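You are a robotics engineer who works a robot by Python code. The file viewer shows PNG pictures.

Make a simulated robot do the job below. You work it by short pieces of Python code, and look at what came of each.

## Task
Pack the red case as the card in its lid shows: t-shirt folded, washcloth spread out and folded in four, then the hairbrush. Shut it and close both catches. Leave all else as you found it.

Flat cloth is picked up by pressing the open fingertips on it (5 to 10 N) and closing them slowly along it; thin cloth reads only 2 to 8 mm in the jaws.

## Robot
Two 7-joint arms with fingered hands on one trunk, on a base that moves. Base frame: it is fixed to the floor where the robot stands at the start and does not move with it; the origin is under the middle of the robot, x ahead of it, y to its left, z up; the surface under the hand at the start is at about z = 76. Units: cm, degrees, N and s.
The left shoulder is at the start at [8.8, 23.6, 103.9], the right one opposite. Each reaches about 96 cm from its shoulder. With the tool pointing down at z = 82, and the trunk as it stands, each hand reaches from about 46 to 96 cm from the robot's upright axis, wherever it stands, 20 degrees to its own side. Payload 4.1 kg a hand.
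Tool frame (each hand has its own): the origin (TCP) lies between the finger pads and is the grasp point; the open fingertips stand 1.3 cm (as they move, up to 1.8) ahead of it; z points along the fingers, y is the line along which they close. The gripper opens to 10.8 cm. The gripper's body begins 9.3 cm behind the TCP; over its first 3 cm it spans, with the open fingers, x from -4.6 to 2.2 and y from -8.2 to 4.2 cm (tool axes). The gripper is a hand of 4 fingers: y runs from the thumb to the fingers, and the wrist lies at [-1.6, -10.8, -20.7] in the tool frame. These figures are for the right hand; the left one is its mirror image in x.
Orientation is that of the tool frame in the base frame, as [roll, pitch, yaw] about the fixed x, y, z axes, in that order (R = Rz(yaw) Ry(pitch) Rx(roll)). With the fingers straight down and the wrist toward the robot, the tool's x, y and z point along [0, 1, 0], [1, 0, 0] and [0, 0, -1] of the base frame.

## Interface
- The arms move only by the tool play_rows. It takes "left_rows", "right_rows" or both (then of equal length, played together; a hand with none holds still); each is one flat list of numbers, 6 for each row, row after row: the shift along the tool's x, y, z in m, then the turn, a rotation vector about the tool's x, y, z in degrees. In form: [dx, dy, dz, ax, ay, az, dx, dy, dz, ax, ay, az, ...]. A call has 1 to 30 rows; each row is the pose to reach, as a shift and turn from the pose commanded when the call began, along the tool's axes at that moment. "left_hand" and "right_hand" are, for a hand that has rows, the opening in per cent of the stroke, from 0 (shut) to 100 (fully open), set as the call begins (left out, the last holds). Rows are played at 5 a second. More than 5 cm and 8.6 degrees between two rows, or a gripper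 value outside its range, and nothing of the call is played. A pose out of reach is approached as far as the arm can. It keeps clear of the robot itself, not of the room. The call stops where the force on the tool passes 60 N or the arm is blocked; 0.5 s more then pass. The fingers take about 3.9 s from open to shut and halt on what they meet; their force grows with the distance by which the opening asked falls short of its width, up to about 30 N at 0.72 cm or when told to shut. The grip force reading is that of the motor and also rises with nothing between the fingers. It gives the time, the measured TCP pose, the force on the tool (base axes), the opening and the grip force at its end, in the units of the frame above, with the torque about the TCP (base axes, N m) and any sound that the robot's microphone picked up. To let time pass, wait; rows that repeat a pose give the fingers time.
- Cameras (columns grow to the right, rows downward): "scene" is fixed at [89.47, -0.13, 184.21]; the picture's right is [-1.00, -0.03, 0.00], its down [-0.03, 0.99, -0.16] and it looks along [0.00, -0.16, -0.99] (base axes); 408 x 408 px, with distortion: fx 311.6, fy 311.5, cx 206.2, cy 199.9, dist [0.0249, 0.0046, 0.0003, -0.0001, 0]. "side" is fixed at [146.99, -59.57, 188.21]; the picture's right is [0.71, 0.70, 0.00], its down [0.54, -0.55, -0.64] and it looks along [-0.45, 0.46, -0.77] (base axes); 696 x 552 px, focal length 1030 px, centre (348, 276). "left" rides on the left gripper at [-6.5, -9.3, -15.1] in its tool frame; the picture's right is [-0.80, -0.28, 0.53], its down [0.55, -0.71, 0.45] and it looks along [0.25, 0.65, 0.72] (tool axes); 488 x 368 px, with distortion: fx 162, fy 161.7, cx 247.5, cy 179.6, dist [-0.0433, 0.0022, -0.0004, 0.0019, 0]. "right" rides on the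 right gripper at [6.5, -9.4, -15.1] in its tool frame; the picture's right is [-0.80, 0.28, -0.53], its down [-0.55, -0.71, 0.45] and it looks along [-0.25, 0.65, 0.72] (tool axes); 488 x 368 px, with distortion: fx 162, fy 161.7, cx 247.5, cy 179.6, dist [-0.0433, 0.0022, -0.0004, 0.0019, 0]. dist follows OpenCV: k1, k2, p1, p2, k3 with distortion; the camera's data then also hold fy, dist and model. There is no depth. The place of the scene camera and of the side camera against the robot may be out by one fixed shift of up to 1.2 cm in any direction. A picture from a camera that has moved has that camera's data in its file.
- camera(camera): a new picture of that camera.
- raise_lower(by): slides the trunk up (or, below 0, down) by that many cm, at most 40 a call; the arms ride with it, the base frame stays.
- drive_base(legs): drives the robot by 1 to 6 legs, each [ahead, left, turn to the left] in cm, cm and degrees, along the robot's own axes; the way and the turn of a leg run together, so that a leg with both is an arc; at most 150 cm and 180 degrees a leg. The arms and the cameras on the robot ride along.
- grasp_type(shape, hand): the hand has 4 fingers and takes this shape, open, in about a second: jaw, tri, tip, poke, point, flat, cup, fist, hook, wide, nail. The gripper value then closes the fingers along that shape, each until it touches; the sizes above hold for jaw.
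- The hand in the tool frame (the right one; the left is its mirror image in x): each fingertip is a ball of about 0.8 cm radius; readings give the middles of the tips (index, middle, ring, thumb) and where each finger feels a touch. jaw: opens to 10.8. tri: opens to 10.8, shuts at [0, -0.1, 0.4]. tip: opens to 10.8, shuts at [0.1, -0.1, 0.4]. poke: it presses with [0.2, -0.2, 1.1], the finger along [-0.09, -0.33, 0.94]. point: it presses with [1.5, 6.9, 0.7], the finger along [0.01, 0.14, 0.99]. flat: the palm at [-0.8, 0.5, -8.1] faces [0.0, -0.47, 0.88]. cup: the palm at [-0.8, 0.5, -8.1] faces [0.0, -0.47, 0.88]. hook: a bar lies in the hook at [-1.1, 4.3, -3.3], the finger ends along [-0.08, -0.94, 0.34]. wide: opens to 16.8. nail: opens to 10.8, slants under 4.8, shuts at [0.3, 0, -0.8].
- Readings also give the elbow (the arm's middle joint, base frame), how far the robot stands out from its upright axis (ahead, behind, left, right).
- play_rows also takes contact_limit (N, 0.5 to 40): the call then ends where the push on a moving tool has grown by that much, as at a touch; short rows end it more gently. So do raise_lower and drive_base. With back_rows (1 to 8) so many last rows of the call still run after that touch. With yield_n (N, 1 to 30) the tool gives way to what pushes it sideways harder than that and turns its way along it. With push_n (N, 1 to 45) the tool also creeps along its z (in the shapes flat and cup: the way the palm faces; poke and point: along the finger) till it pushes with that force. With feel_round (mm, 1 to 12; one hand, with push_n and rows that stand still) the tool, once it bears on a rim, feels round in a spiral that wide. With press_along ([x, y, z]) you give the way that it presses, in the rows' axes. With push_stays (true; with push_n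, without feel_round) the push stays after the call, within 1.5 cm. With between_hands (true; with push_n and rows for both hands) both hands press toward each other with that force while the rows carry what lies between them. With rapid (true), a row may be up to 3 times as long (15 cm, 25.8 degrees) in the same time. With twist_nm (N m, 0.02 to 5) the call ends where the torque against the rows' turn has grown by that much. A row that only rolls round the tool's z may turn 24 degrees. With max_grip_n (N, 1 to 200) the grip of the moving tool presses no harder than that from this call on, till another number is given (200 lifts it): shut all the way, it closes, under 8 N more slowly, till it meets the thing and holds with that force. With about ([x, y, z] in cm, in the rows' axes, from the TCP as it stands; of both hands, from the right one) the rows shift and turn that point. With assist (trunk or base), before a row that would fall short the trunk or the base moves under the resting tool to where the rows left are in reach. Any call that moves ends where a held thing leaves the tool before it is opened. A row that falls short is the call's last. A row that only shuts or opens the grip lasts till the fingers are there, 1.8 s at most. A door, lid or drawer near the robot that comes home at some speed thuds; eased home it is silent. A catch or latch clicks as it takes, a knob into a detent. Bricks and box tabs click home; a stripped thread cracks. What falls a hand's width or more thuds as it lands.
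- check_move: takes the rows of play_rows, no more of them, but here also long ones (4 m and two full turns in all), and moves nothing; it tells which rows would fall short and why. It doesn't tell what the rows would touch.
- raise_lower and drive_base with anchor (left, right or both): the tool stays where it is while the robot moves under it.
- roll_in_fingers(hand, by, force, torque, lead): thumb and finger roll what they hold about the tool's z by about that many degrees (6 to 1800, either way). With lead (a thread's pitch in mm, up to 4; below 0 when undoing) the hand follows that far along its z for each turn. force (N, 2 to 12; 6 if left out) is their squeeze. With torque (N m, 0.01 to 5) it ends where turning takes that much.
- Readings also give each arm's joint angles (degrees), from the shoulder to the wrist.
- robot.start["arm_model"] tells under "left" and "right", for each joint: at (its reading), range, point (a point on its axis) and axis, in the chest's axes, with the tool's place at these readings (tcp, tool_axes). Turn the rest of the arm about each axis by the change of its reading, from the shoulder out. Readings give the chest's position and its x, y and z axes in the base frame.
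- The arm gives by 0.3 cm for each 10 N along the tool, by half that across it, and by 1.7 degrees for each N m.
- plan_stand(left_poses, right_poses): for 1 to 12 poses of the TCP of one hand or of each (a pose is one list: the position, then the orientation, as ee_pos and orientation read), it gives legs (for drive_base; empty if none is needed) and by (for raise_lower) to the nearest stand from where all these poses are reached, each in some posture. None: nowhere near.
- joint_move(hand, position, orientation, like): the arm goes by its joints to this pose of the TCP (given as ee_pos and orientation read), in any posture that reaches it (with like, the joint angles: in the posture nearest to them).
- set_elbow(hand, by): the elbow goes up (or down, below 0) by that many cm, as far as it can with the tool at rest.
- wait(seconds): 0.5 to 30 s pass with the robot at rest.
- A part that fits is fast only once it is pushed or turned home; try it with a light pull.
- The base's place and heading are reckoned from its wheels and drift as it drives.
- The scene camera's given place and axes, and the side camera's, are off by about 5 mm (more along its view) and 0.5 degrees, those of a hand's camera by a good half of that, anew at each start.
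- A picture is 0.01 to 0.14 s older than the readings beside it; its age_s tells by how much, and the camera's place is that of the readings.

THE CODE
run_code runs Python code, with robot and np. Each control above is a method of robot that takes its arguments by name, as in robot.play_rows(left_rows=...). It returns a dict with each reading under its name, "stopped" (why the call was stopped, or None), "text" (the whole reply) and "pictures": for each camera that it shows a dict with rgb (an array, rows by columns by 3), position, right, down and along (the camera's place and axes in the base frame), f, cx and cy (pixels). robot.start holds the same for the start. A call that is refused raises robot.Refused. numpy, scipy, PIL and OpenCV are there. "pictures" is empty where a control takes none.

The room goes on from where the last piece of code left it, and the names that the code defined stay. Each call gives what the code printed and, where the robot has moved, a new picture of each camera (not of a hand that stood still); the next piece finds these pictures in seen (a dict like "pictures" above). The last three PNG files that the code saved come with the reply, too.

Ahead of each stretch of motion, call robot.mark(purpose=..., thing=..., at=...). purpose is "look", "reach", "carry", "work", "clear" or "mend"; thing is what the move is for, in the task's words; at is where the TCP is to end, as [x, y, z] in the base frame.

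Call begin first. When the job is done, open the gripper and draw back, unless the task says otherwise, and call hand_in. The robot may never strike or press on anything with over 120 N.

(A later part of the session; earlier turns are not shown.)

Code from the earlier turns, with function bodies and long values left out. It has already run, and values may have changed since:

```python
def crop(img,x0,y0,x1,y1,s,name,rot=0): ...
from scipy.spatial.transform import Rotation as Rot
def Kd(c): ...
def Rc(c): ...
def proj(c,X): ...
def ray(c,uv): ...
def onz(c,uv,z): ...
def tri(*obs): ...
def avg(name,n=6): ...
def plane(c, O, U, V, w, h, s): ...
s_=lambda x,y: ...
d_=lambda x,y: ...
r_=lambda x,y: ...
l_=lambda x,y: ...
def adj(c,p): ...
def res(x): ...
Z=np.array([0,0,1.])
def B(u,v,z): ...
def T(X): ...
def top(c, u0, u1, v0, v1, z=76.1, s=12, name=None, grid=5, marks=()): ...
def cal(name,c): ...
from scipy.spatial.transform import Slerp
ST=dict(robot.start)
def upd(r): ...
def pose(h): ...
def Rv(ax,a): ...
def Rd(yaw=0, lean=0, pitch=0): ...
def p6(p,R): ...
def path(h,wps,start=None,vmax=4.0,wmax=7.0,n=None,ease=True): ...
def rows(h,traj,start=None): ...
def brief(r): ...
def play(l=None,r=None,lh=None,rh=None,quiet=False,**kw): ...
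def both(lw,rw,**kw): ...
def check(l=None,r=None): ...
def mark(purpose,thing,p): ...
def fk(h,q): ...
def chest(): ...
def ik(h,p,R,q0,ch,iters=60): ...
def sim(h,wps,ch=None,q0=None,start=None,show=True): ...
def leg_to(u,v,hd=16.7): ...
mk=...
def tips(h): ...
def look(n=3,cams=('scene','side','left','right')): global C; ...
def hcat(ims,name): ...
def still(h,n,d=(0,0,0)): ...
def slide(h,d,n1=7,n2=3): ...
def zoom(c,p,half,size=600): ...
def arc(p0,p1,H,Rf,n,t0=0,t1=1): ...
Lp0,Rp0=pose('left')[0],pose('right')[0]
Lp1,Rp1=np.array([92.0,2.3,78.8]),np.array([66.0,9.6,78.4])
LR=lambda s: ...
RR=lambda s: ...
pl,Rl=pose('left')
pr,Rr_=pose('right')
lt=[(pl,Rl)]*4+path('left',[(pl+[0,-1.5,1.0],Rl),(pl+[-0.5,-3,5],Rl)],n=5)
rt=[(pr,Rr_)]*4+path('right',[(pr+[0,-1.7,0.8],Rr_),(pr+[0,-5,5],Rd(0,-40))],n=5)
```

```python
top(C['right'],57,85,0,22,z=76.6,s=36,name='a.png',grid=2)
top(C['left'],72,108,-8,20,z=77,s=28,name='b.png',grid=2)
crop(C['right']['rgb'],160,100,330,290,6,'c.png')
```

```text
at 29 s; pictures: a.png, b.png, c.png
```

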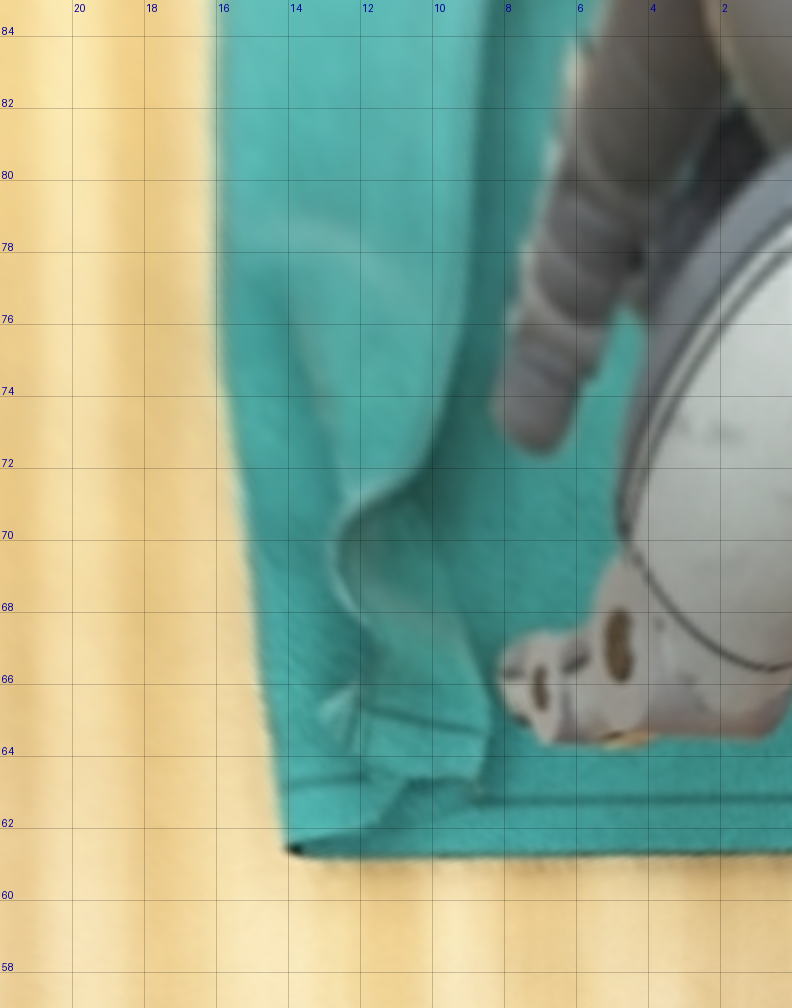

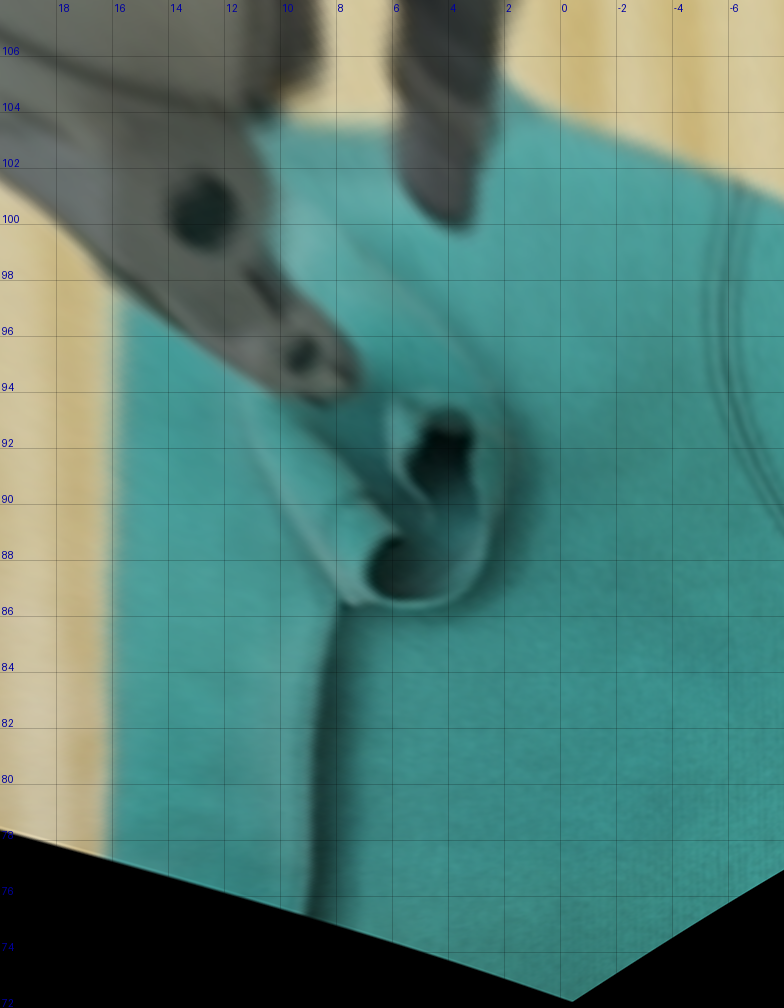

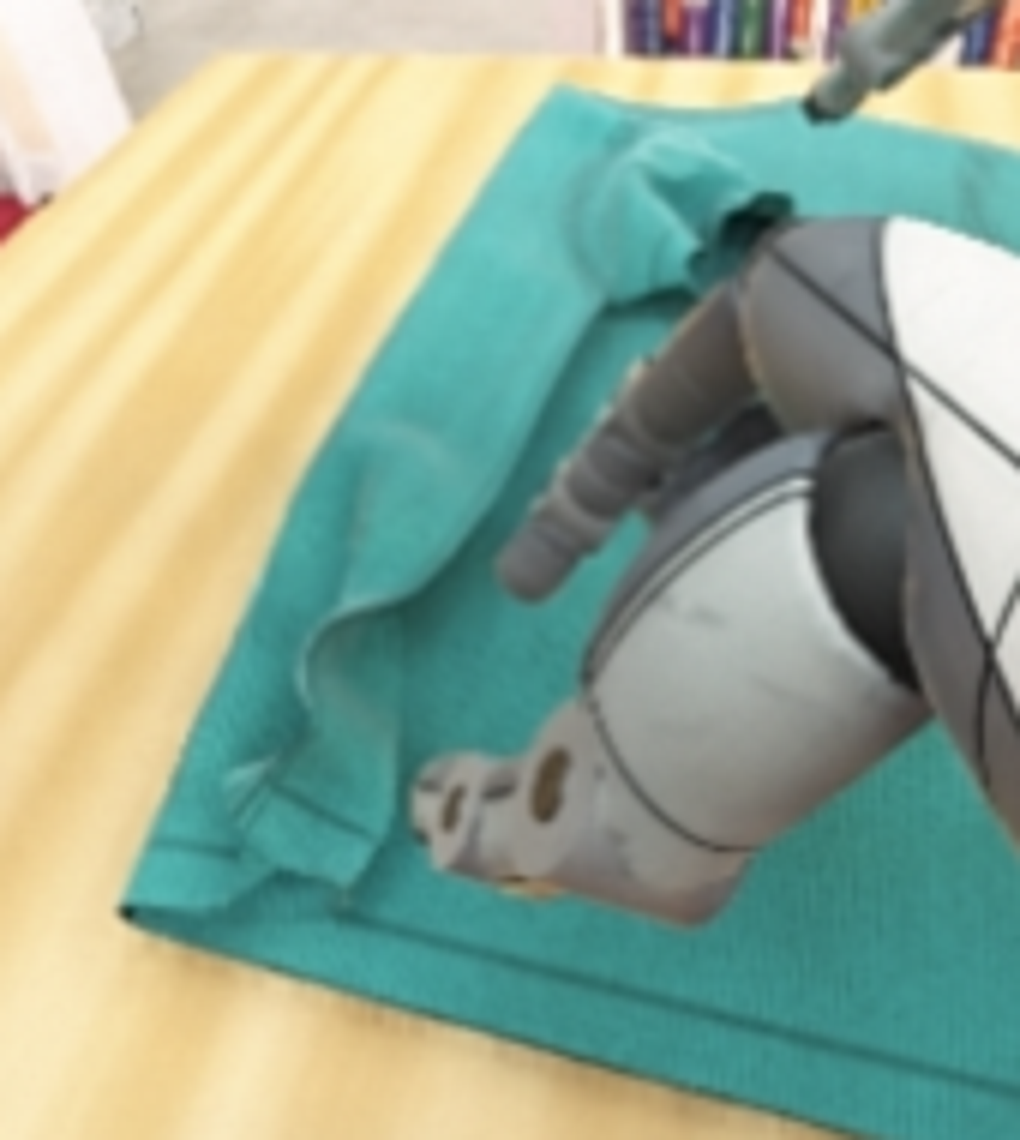

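```python
RL0=Rd(0,-18); RR0=Rd(-28,22)
lw=[((85,4,88),Rd(-10,-20)),((73,2,87),Rd(0,-10)),((65.2,-7.5,81.5),RL0),((64.6,-8.6,78.4),RL0)]
rw=[((69,-12,88),Rd(-5,-20)),((84,-15,88),Rd(-20,5)),((91.3,-14.3,82),RR0),((91.66,-14.7,78.6),RR0)]
sim('left',lw+[((65,-2,82),Rd(0,18)),((66,2,78.4),Rd(0,55))]); sim('right',rw+[((91.7,-2,87),Rv([1,0,0],-35)@Rd(0)),((91.7,10,79.5),Rv([1,0,0],-50)@Rd(22))])
lt,rt=both(lw,rw); x=check(lt,rt); print(len(lt))
def body(h,p,R):
    sg=1 if h=='right' else -1
    pts_=np.array([[0,0,0],[0,2,-5],[-1*sg,0,-10],[-1.6*sg,-5,-15],[-1.6*sg,-10.8,-20.7],[6.5*sg,-9.3,-15.1]]); return pts_@R.T+p
print([round(float(np.min(np.linalg.norm(body('left',*a)[:,None]-body('right',*b)[None],axis=2))),0) for a,b in zip(lt,rt)])
```

```text
left [85  4 88] err 0.00 margin 10 [  81.   24.  -67.  102.   43. -105.   67.] elb [ 66.  33. 100.] wr [ 73.   0. 108.]
left [73  2 87] err 0.02 margin 3 [  85.   27.  -72.  123.   55. -112.  102.] elb [ 66.  34. 103.] wr [ 62.   0. 108.]
left [65.2 -7.5 81.5] err 0.02 margin 4 [ 101.    9.  -88.  115.   69. -106.  119.] elb [ 65.  19. 110.] wr [ 54. -12. 102.]
left [64.6 -8.6 78.4] err 0.00 margin 13 [ 102.    6.  -93.  112.   68. -102.  122.] elb [ 64.  17. 110.] wr [ 54. -13.  99.]
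left [65 -2 82] err 0.00 margin 5 [ 91.  34. -94. 139.  38. -84. 139.] elb [ 66.  37. 108.] wr [ 54.   6. 101.]
left [66.   2.  78.4] err 0.00 margin 3 [ 50.  49. -84. 136.  -7. -53. 142.] elb [54. 54. 88.] wr [55. 20. 89.]
right [ 69 -12  88] err 0.00 margin 7 [  81.   84.  -71.  132. -112.   58.  -92.] elb [ 46. -50. 113.] wr [ 57. -20. 107.]
right [ 84 -15  88] err 0.00 margin 18 [  93.   61.  -81.  100. -114.   83. -101.] elb [ 58. -40. 114.] wr [ 74. -11. 109.]
right [ 91.3 -14.3  82. ] err 0.00 margin 25 [  94.   41.  -91.   72. -116.   90. -108.] elb [ 64. -28. 111.] wr [ 85.  -4. 102.]
right [ 91.66 -14.7   78.6 ] err 0.00 margin 28 [  92.   40.  -93.   70. -117.   87. -107.] elb [ 65. -28. 110.] wr [85. -4. 98.]
right [91.7 -2.  87. ] err 0.00 margin 28 [ 105.   29.  -97.   71. -115.   85. -127.] elb [ 65. -18. 116.] wr [ 81.   9. 105.]
right [91.7 10.  79.5] err 0.01 margin 15 [ 101.    3. -100.   40. -110.   82. -157.] elb [ 64.  -3. 108.] wr [82. 22. 97.]
every row is in reach
left fingertips at the last pose, as now bent (base frame): [[66.9, 11.3, 77.9], [64.1, 9.6, 83.6], [63.4, 10.8, 85.0], [61.6, 9.9, 78.2]]
right fingertips at the last pose, as now bent (base frame): [[94.7, 11.7, 78.4], [91.9, 13.4, 83.9], [91.2, 12.2, 85.3], [89.4, 12.6, 78.5]]
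16
[16.0, 14.0, 12.0, 11.0, 11.0, 11.0, 9.0, 4.0, 7.0, 9.0, 13.0, 18.0, 21.0, 23.0, 24.0, 24.0]
at 29 s; pictures: scene, side
```

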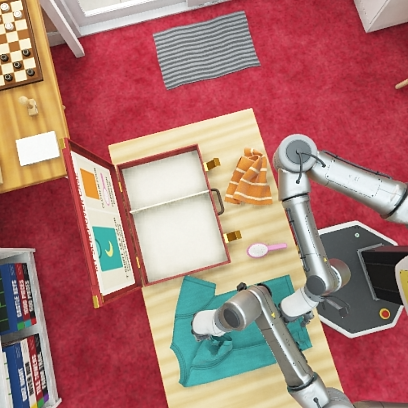

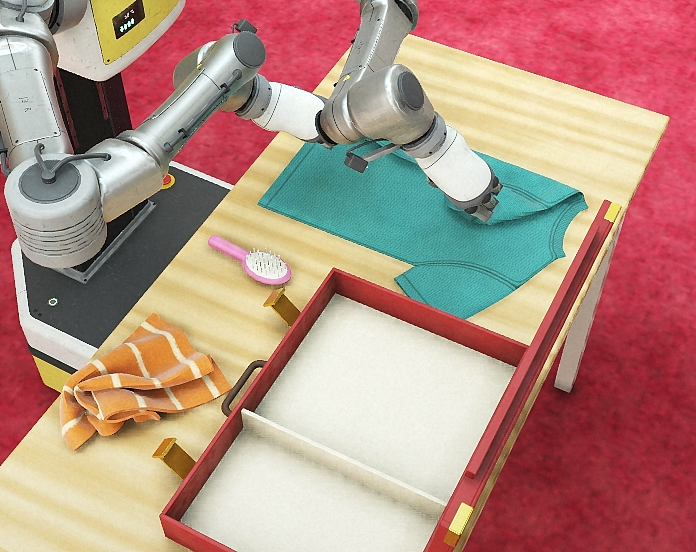

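```python
def clearance(lt,rt):
    out=[]; ch=chest(); q={h:np.array(ST[h+'_joint angles']) for h in('left','right')}
    n=max(len(lt),len(rt))
    for i in range(n):
        S_={}
        for h,tr in(('left',lt),('right',rt)):
            p,R=tr[min(i,len(tr)-1)]; q[h],e,J=ik(h,p,R,q[h],ch,20)
            P_=list(body(h,p,R)); rad=[1.5,3.5,4.5,4,5,2.5]
            for a,b,rr in((J[3],J[5],5.5),(J[1],J[3],6)):
                for s in np.linspace(0,1,6): P_.append(a+(b-a)*s); rad.append(rr)
            S_[h]=(np.array(P_),np.array(rad))
        d=np.linalg.norm(S_['left'][0][:,None]-S_['right'][0][None],axis=2)-S_['left'][1][:,None]-S_['right'][1][None]
        out.append(round(float(d.min())))
    return out
lw=[((87,11,87),Rd(-10,-12,4)),((74,11,86),Rd(-3,-5,6)),((66,-2,82.5),Rd(0,-14,3)),((64.6,-8.6,78.5),RL0)]
rw=[((70,-14,87),Rd(-5,-22)),((86,-16,87),Rd(-18,0)),((91.3,-14.4,82.5),RR0),((91.66,-14.7,78.7),RR0)]
lt,rt=both(lw,rw); x=check(lt,rt); cl=clearance(lt,rt); print(cl)
if min(cl)>=4 and x['text'].startswith('every'):
    mark('reach','t-shirt',rt[-1][0])
    r=play(lt,rt,32,50)
    look()
    ml=[tuple(t[:2]) for t in tips('left')[[0,3]]]; mr=[tuple(t[:2]) for t in tips('right')[[0,3]]]
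    hcat([top(C['left'],55,80,-20,0,s=30,marks=ml),top(C['right'],80,105,-24,-4,s=30,marks=mr)],'a.png')
    hcat([top(C['side'],55,112,-22,26,s=14,marks=ml+mr),top(C['scene'],55,112,-22,26,s=14,marks=ml+mr)],'b.png')
    for h in('left','right'): print(tips(h))
```

```text
every row is in reach
left fingertips at the last pose, as now bent (base frame): [[66.9, 11.3, 78.0], [64.1, 9.6, 83.6], [63.4, 10.8, 85.1], [61.6, 9.9, 78.3]]
right fingertips at the last pose, as now bent (base frame): [[94.7, 11.7, 78.5], [91.9, 13.4, 84.0], [91.2, 12.2, 85.4], [89.4, 12.6, 78.6]]
[8, 8, 8, 9, 12, 15, 15, 12, 10, 12, 12, 11, 11, 11, 8, 5, 4, 3]
at 29 s; pictures: scene, side
```

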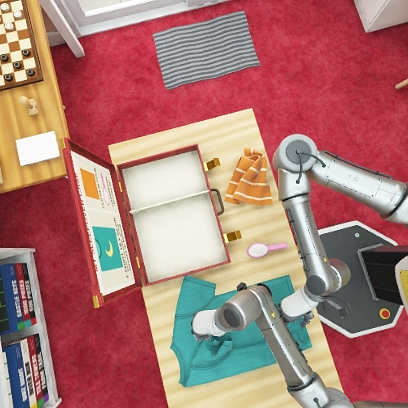

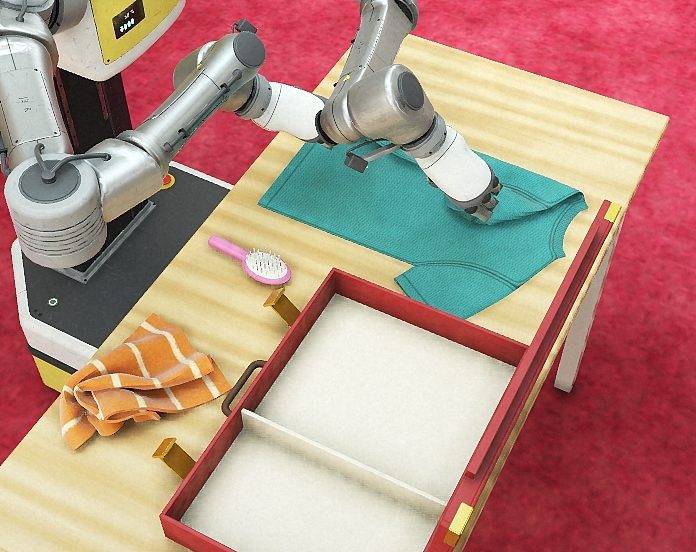

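```python
RL0=Rd(0,-6)
lw=[((87,11,87),Rd(-10,-12,4)),((74,11,86),Rd(-3,-5,6)),((66,-2,82.5),Rd(0,-6,3)),((64.6,-8.6,78.5),RL0)]
lt,rt=both(lw,rw); x=check(lt,rt); cl=clearance(lt,rt); print(cl)
if min(cl)>=4 and x['text'].startswith('every'):
    mark('reach','t-shirt',rt[-1][0])
    r=play(lt,rt,32,50)
    look()
    ml=[tuple(t[:2]) for t in tips('left')[[0,3]]]; mr=[tuple(t[:2]) for t in tips('right')[[0,3]]]
    hcat([top(C['left'],55,80,-20,0,s=30,marks=ml),top(C['right'],80,105,-24,-4,s=30,marks=mr)],'a.png')
    hcat([top(C['side'],55,112,-22,26,s=14,marks=ml+mr),top(C['scene'],55,112,-22,26,s=14,marks=ml+mr)],'b.png')
    for h in('left','right'): print(tips(h))
```

```text
every row is in reach
left fingertips at the last pose, as now bent (base frame): [[66.9, 11.2, 78.0], [63.8, 10.6, 83.7], [63.0, 12.1, 84.8], [61.7, 9.8, 78.2]]
right fingertips at the last pose, as now bent (base frame): [[94.7, 11.7, 78.5], [91.9, 13.4, 84.0], [91.2, 12.2, 85.4], [89.4, 12.6, 78.6]]
[8, 8, 8, 9, 12, 15, 15, 12, 10, 12, 13, 12, 12, 11, 11, 8, 7, 6]
t 33.8 stopped: None
  left [64.64 -8.51 78.53] F [-1.29 -3.27 -2.2 ] w 3.46 gf 0.1 q [99.4, 12.1, -92.1, 120.4, 60.7, -96.8, 129.0] elb [ 65.59  21.67 109.  ]
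  right [ 91.79 -14.73  78.85] F [ 0.45 -0.24  2.3 ] w 5.43 gf 0.2 q [91.3, 40.8, -89.9, 71.9, -118.9, 88.6, -107.3] elb [ 64.45 -28.42 109.31]
[[67.16 -8.5  78.13]
 [64.21 -8.13 83.66]
 [63.89 -6.46 84.84]
 [62.04 -8.35 78.31]]
[[ 94.73 -16.55  78.48]
 [ 91.85 -13.7   83.97]
 [ 90.98 -14.62  85.35]
 [ 88.48 -13.43  78.7 ]]
at 34 s; pictures: scene, right, left, side, a.png, b.png
```

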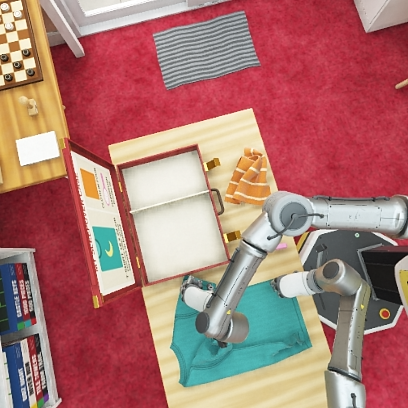

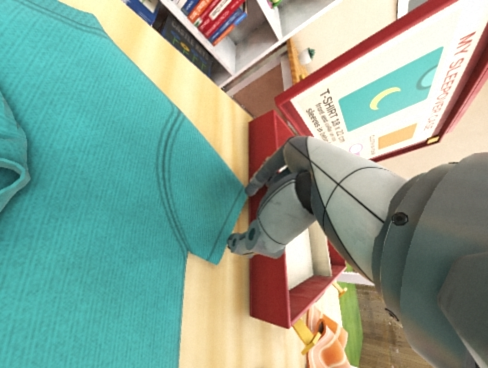

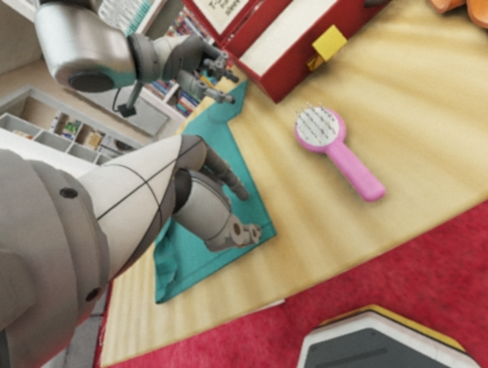

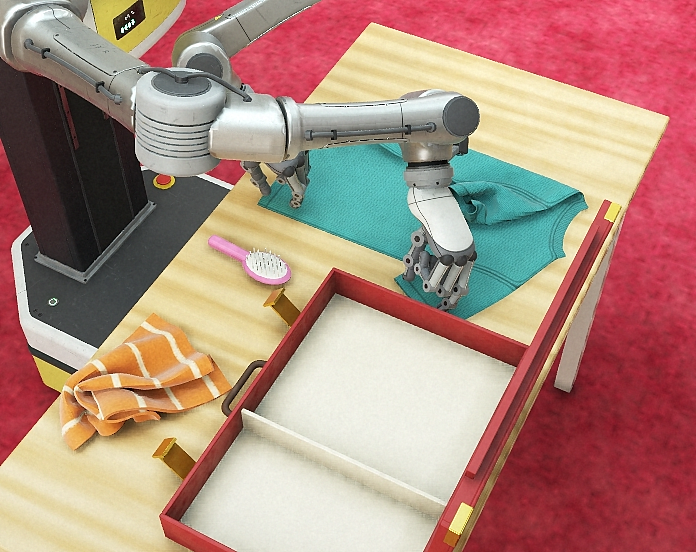

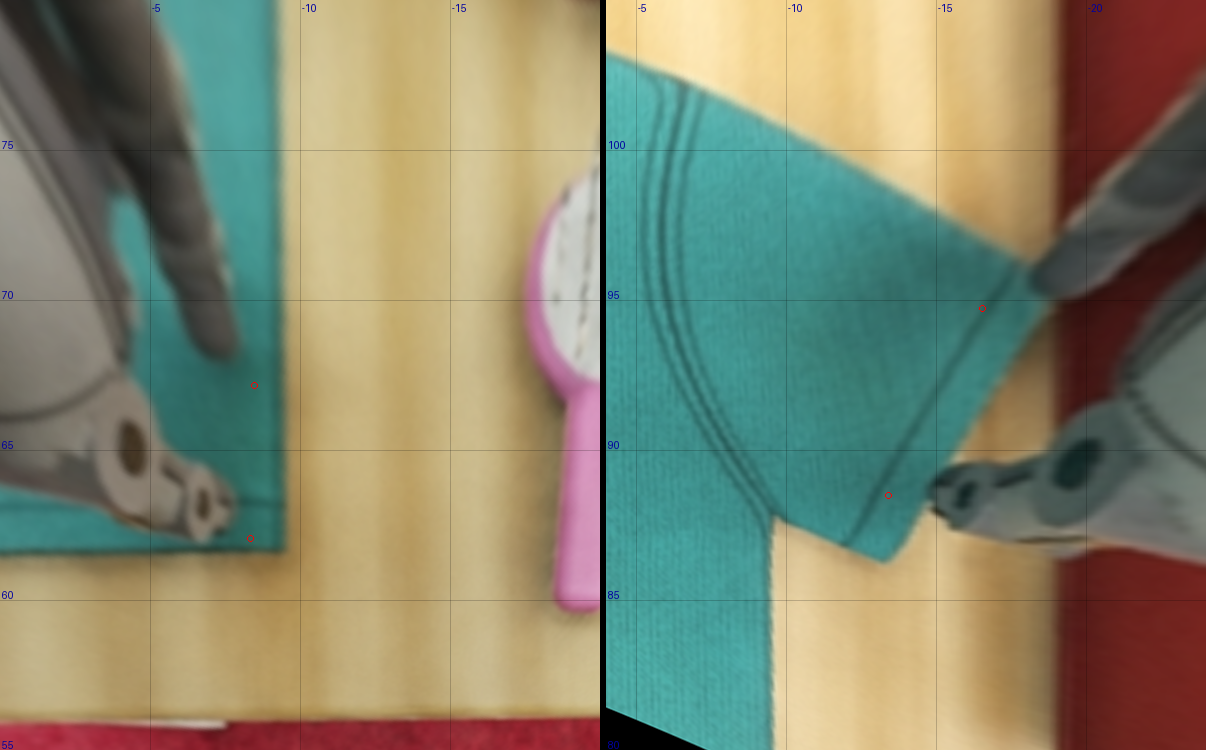

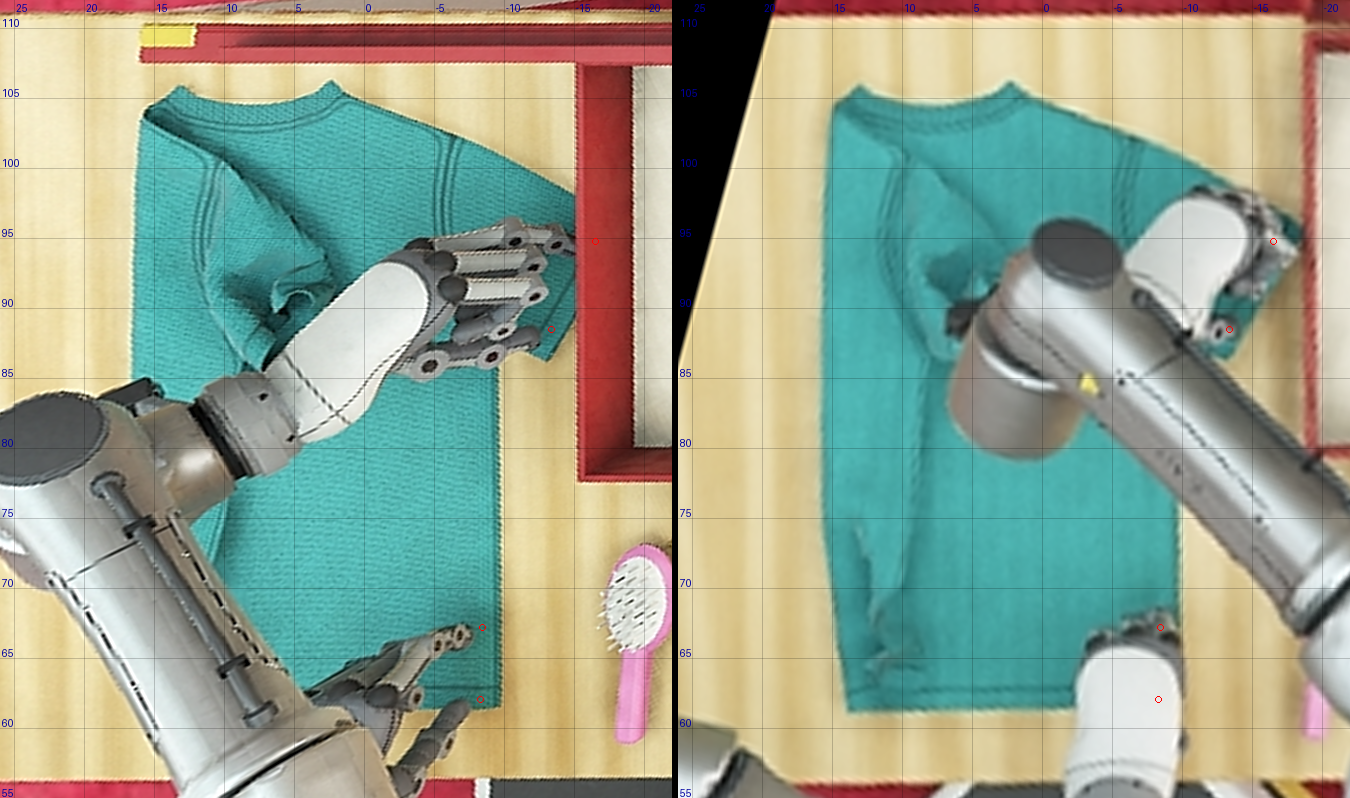

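```python
def level(h):
    p,R=pose(h); t=tips(h); d=t[0]-t[3]; a=np.degrees(np.arctan2(d[2],np.hypot(d[0],d[1])))
    ax=np.cross(Z,d); return Rv(ax,a)@R
def down_to(h,zc,dxy=(0,0),n1=3,n2=4,R=None):
    p,R_=pose(h); R=level(h) if R is None else R; f=np.array(ST[h+'_fingertips'])[[0,3]].mean(0)
    q=p+np.r_[dxy,0]; q[2]=zc-(R@f)[2]
    return path(h,[(q,R)],n=n1)+[(q,R)]*n2
mark('reach','t-shirt',(91.7,-14.7,77.3))
r=play(down_to('left',77.25,(0.25,0)),down_to('right',77.25,(0,0.1)),push_n=7)
for h in('left','right'): print(tips(h))
```

```text
t 35.7 stopped: None
  left [64.82 -8.56 77.48] F [-2.76 -0.84  9.7 ] w 3.32 gf 0.0 q [98.6, 11.2, -94.0, 120.0, 58.0, -97.3, 130.1] elb [ 65.57  21.25 108.2 ]
  right [ 91.7  -14.66  77.34] F [0.64 0.75 3.1 ] w 5.43 gf 0.0 q [90.4, 40.0, -90.9, 72.6, -120.9, 87.9, -104.7] elb [ 64.63 -28.16 108.5 ]
[[67.35 -8.54 77.15]
 [64.24 -8.16 82.59]
 [63.89 -6.5  83.76]
 [62.25 -8.22 77.04]]
[[ 94.65 -16.48  77.07]
 [ 91.63 -13.56  82.44]
 [ 90.73 -14.47  83.82]
 [ 88.4  -13.36  77.09]]
at 36 s; pictures: scene, right, left, side
```

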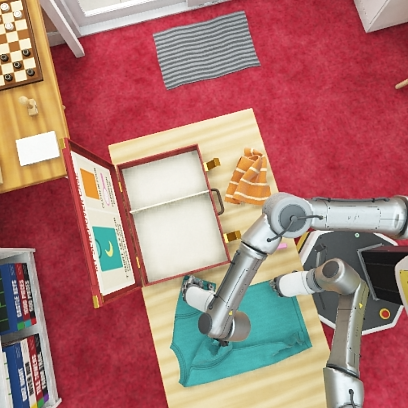

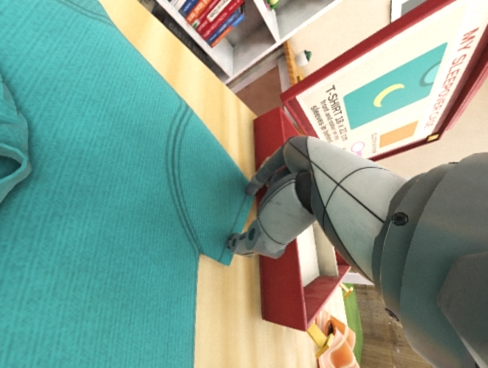

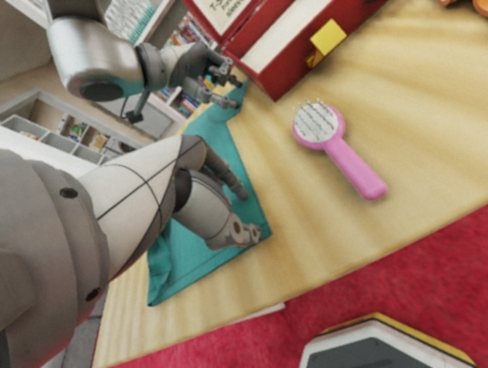

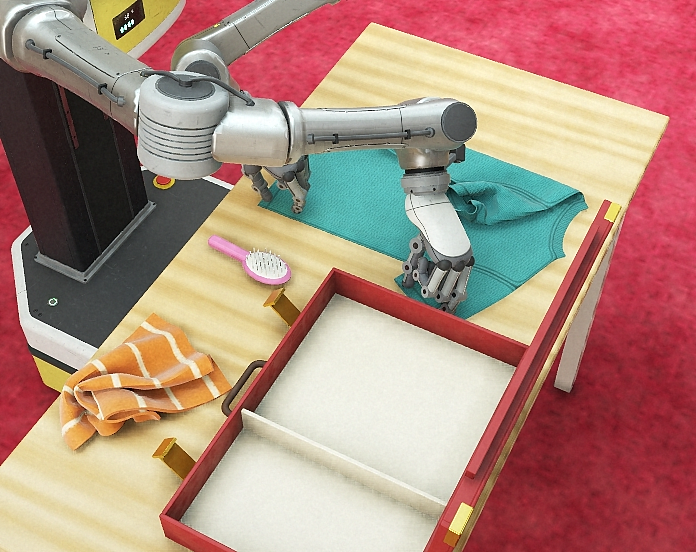

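```python
mark('work','t-shirt',(91.7,-14.7,77.3))
lt=slide('left',(1.2,0,0),7,4); p,R=pose('right'); rt=[(p+[0,0,-0.15],R)]*11
r=play(lt,rt,0,0,push_n=7)
for h in('left','right'): print(tips(h))
look()
hcat([zoom(C['left'],pose('left')[0],8),zoom(C['right'],pose('right')[0],8)],'a.png')
hcat([top(C['side'],55,112,-22,26,s=14,marks=mk),top(C['scene'],55,112,-22,26,s=14,marks=mk)],'b.png')
```

```text
t 38.4 stopped: None
  left [66.02 -8.55 77.44] F [-3.31 -1.3   6.8 ] w 0.0 gf 29.4 q [98.4, 11.8, -94.3, 118.7, 57.3, -96.3, 128.6] elb [ 65.69  21.64 108.2 ]
  right [ 91.76 -14.66  77.34] F [-0.15 -1.21  5.  ] w 1.57 gf 21.3 q [90.5, 40.0, -91.0, 72.6, -121.1, 88.0, -104.5] elb [ 64.66 -28.07 108.5 ]
   left_touch [None, None, None, [-0.39, -1.42, 1.35]]
   right_touch [None, None, None, [-0.04, -3.99, 1.29]]
[[66.66 -8.69 76.94]
 [65.42 -8.33 83.36]
 [65.17 -6.63 84.46]
 [65.09 -8.55 77.02]]
[[ 91.8  -14.64  77.04]
 [ 91.66 -13.54  82.44]
 [ 90.75 -14.44  83.81]
 [ 88.46 -13.35  77.06]]
at 42 s; pictures: scene, right, left, side, a.png, b.png
```

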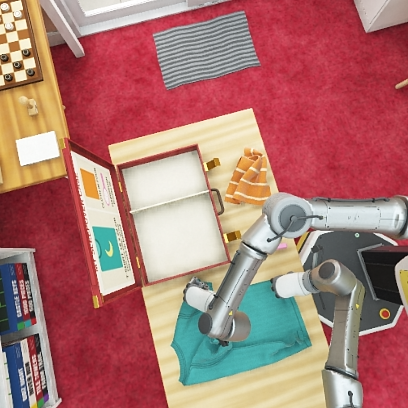

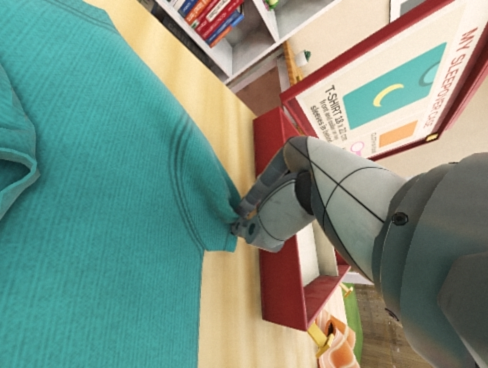

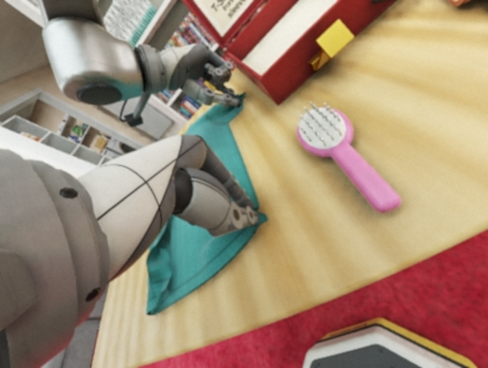

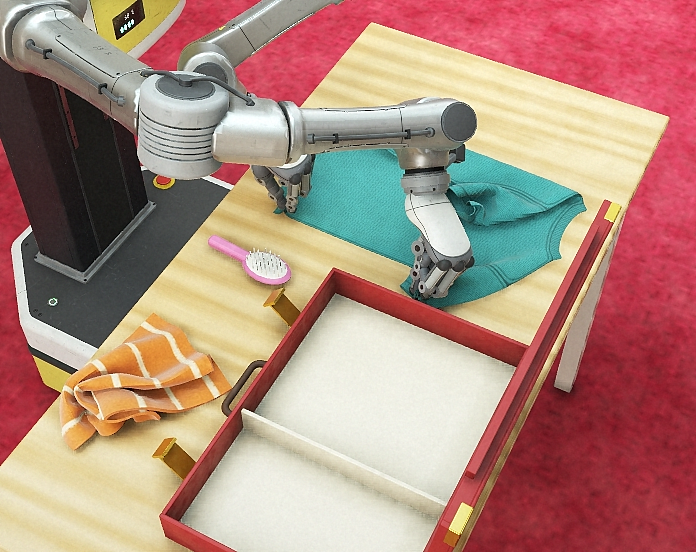

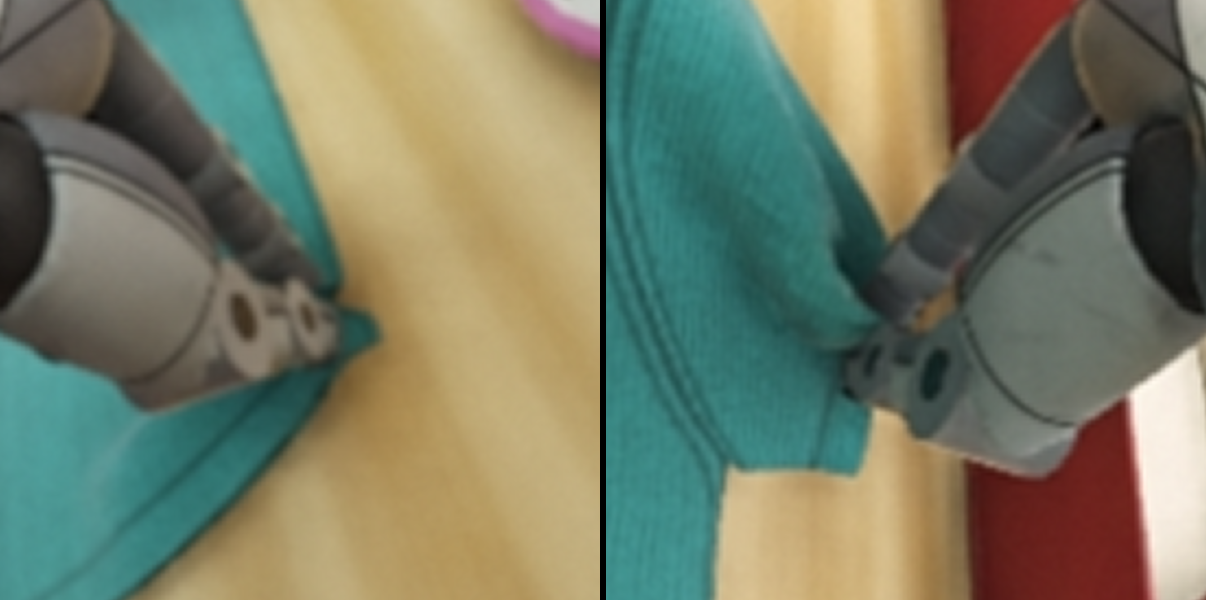

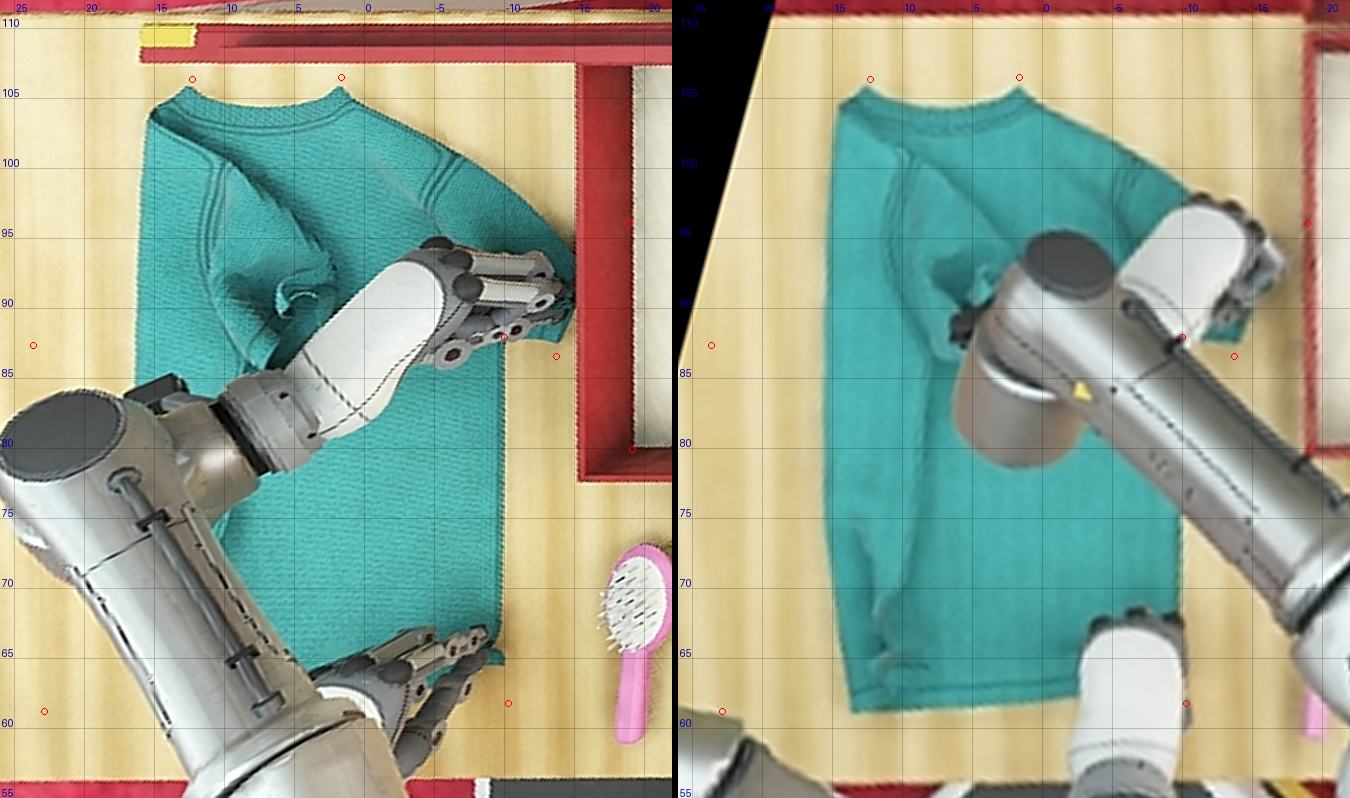

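```python
x=robot.camera(camera='right'); print(x['text']); print([k for k in x])
print(open('now.json').read()[:1500])
```

```text
taken
['stopped', 'text', 'taken', 'pictures']
{"scene": "pics/145_scene", "right": "pics/145_right", "left": "pics/145_left", "side": "pics/145_side"}
at 42 s; pictures: none, as the robot has not moved
```

```python
r=upd(robot.wait(seconds=0.5)); brief(r)
for h in('left','right'): print(tips(h)[[0,3]])
```

```text
t 42.1 stopped: None
  left [66.02 -8.55 77.44] F [-2.61 -1.41  7.4 ] w 0.0 gf 29.9 q [98.4, 11.7, -94.3, 118.7, 57.2, -96.3, 128.7] elb [ 65.69  21.64 108.2 ]
  right [ 91.72 -14.68  77.33] F [-0.43 -1.44  3.9 ] w 0.0 gf 29.8 q [90.4, 40.0, -91.0, 72.6, -121.0, 88.0, -104.5] elb [ 64.66 -28.07 108.5 ]
   left_touch [None, None, None, [-0.39, -1.37, 1.33]]
[[66.66 -8.69 76.95]
 [65.09 -8.55 77.02]]
[[ 91.43 -14.24  77.11]
 [ 89.77 -13.81  77.06]]
at 42 s; pictures: scene, side
```

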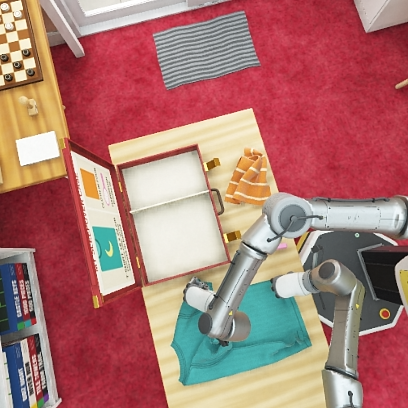

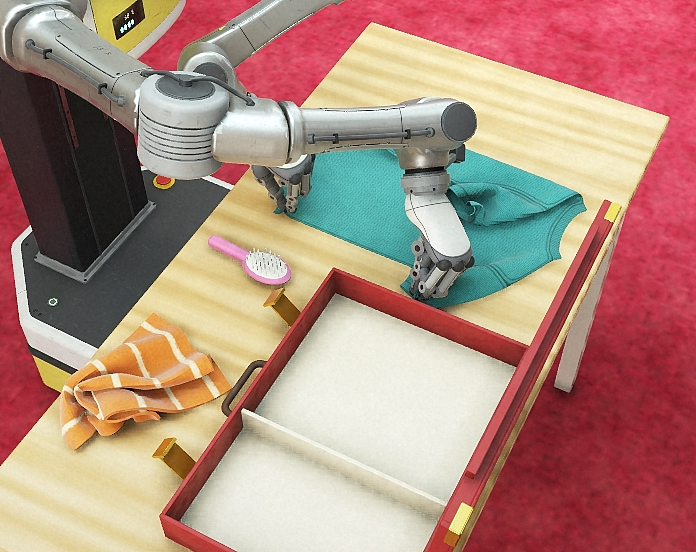

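```python
Lp0,LR0=pose('left'); Rp0,RR0=pose('right')
Lp1,Rp1=np.array([65.9,2.4,78.7]),np.array([92.3,9.6,80.2])
def slerp(Ra,Rb):
    s=Slerp([0,1],Rot.from_matrix(np.array([Ra,Rb]))); return lambda t:s(float(np.clip(t,0,1))).as_matrix()
LR=slerp(LR0,Rd(0,60)); RR=slerp(RR0,Rv([1,0,0],-52)@Rd(18))
lt=arc(Lp0,Lp1,4.3,LR,20); rt=arc(Rp0,Rp1,9.0,RR,20)
x=check(lt,rt); cl=clearance(lt,rt); print(cl)
if min(cl)>=3 and x['text'].startswith('every'):
    mark('work','t-shirt',rt[-1][0])
    r=play(lt,rt)
    look()
    hcat([zoom(C['left'],pose('left')[0],12),zoom(C['right'],pose('right')[0],12)],'a.png')
    hcat([top(C['side'],55,112,-22,26,s=14,marks=mk),top(C['scene'],55,112,-22,26,s=14,marks=mk)],'b.png')
```

```text
every row is in reach
left fingertips at the last pose, as now bent (base frame): [[63.2, 21.0, 78.4], [60.6, 26.9, 80.8], [59.8, 28.3, 79.7], [61.6, 20.6, 78.3]]
right fingertips at the last pose, as now bent (base frame): [[85.0, 35.6, 79.8], [84.2, 40.0, 84.6], [84.8, 39.7, 86.4], [83.8, 34.6, 80.4]]
[7, 8, 9, 10, 10, 10, 10, 11, 11, 11, 12, 12, 12, 12, 12, 11, 11, 11, 11, 11]
t 47.3 stopped: None
  left [65.99  2.48 78.43] F [-1.54  1.82  2.7 ] w 0.0 gf 13.1 q [49.1, 51.3, -85.7, 134.4, -14.6, -47.6, 149.5] elb [53.27 54.7  88.4 ]
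  right [92.21  9.63 79.96] F [ 0.97 -0.6   1.1 ] w 0.0 gf 30.0 q [99.5, 3.5, -94.7, 41.2, -119.2, 86.7, -153.9] elb [ 64.14  -3.37 107.2 ]
at 55 s; pictures: scene, right, left, side, a.png, b.png
```

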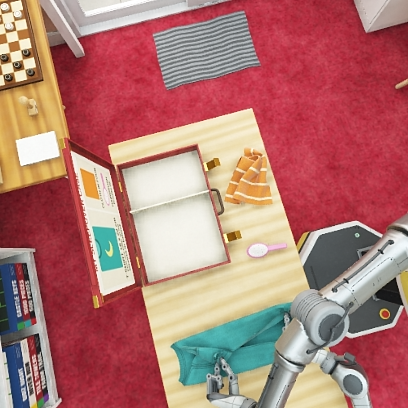

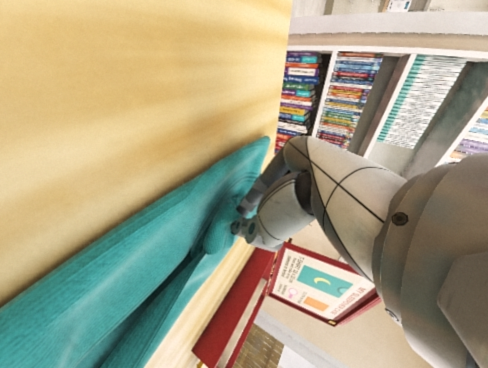

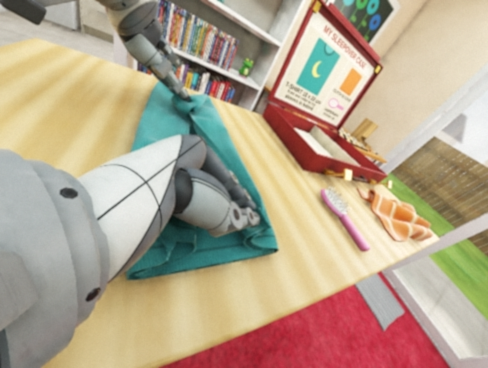

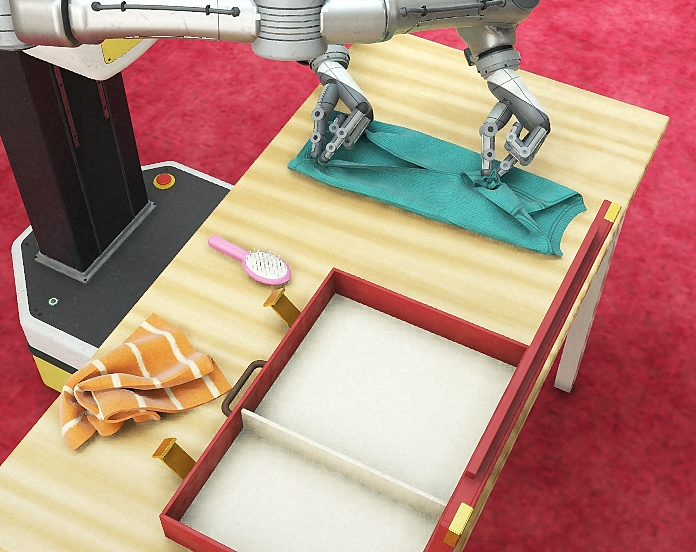

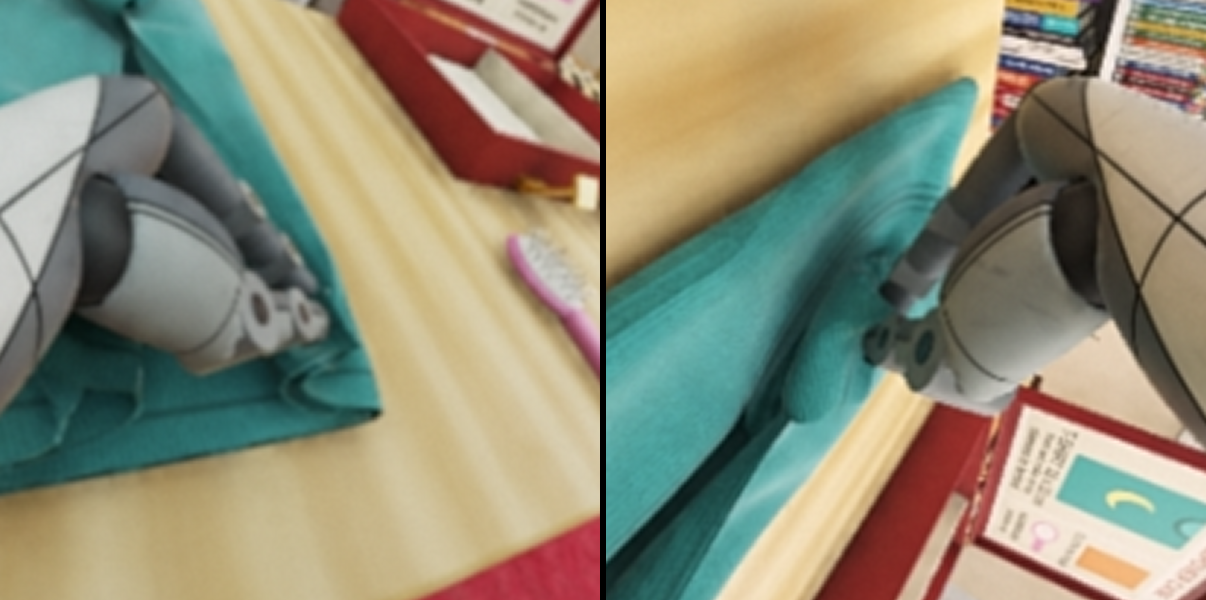

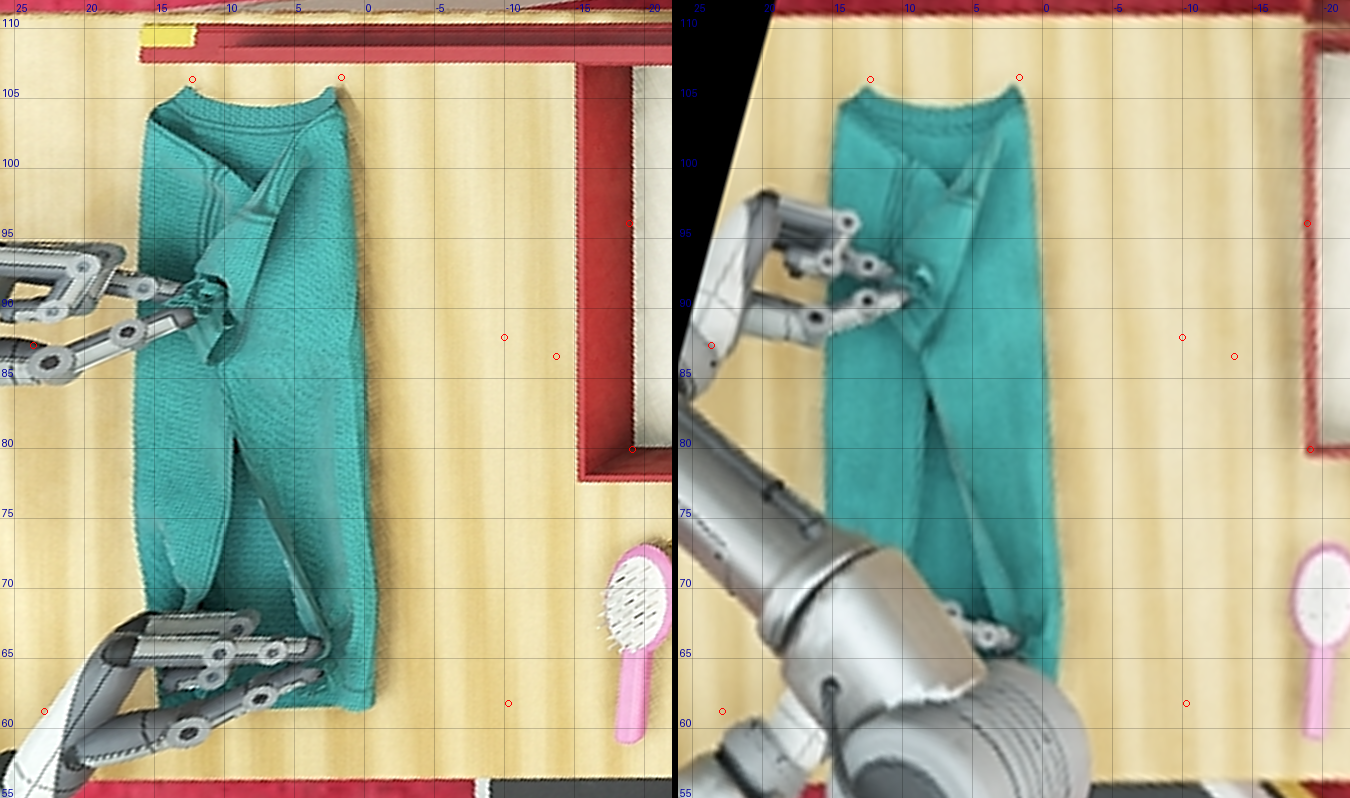

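```python
pl,Rl=pose('left'); pr,Rr_=pose('right')
lw=[((65.9,0.8,80.0),Rl),((65.9,-1.6,80.6),LR(0.9))]
rw=[((92.3,6.5,83.3),Rr_),((92.2,0.5,84.6),RR(0.85))]
lt,rt=both(lw,rw,vmax=1.5)
mark('mend','t-shirt',rt[-1][0])
r=play(lt,rt)
for h in('left','right'): print(ST[h+'_fingertips'])
look(2)
hcat([zoom(C['left'],pose('left')[0],12),zoom(C['right'],pose('right')[0],12)],'a.png')
hcat([top(C['side'],55,112,-22,26,s=14,marks=mk),top(C['scene'],55,112,-22,26,s=14,marks=mk)],'b.png')
```

```text
t 58.5 stopped: None
  left [65.86 -1.67 80.63] F [-0.76  2.    1.3 ] w 0.0 gf 13.2 q [59.6, 44.1, -89.0, 137.0, -4.6, -61.5, 146.4] elb [58.74 49.3  91.1 ]
  right [92.22  0.53 84.68] F [ 0.82 -2.13 -0.3 ] w 0.0 gf 29.9 q [101.2, 19.9, -93.1, 59.1, -118.4, 90.4, -146.4] elb [ 65.76 -13.26 111.9 ]
[[-0.25, 0.62, 0.55], [0.96, -0.16, -6.41], [2.8, -0.36, -7.1], [-0.04, -0.94, 0.39]]
[[0.24, -0.45, 0.12], [-0.94, -0.27, -6.42], [-2.71, -0.46, -7.11], [-0.08, -2.03, 0.28]]
at 61 s; pictures: scene, right, left, side, a.png, b.png
```

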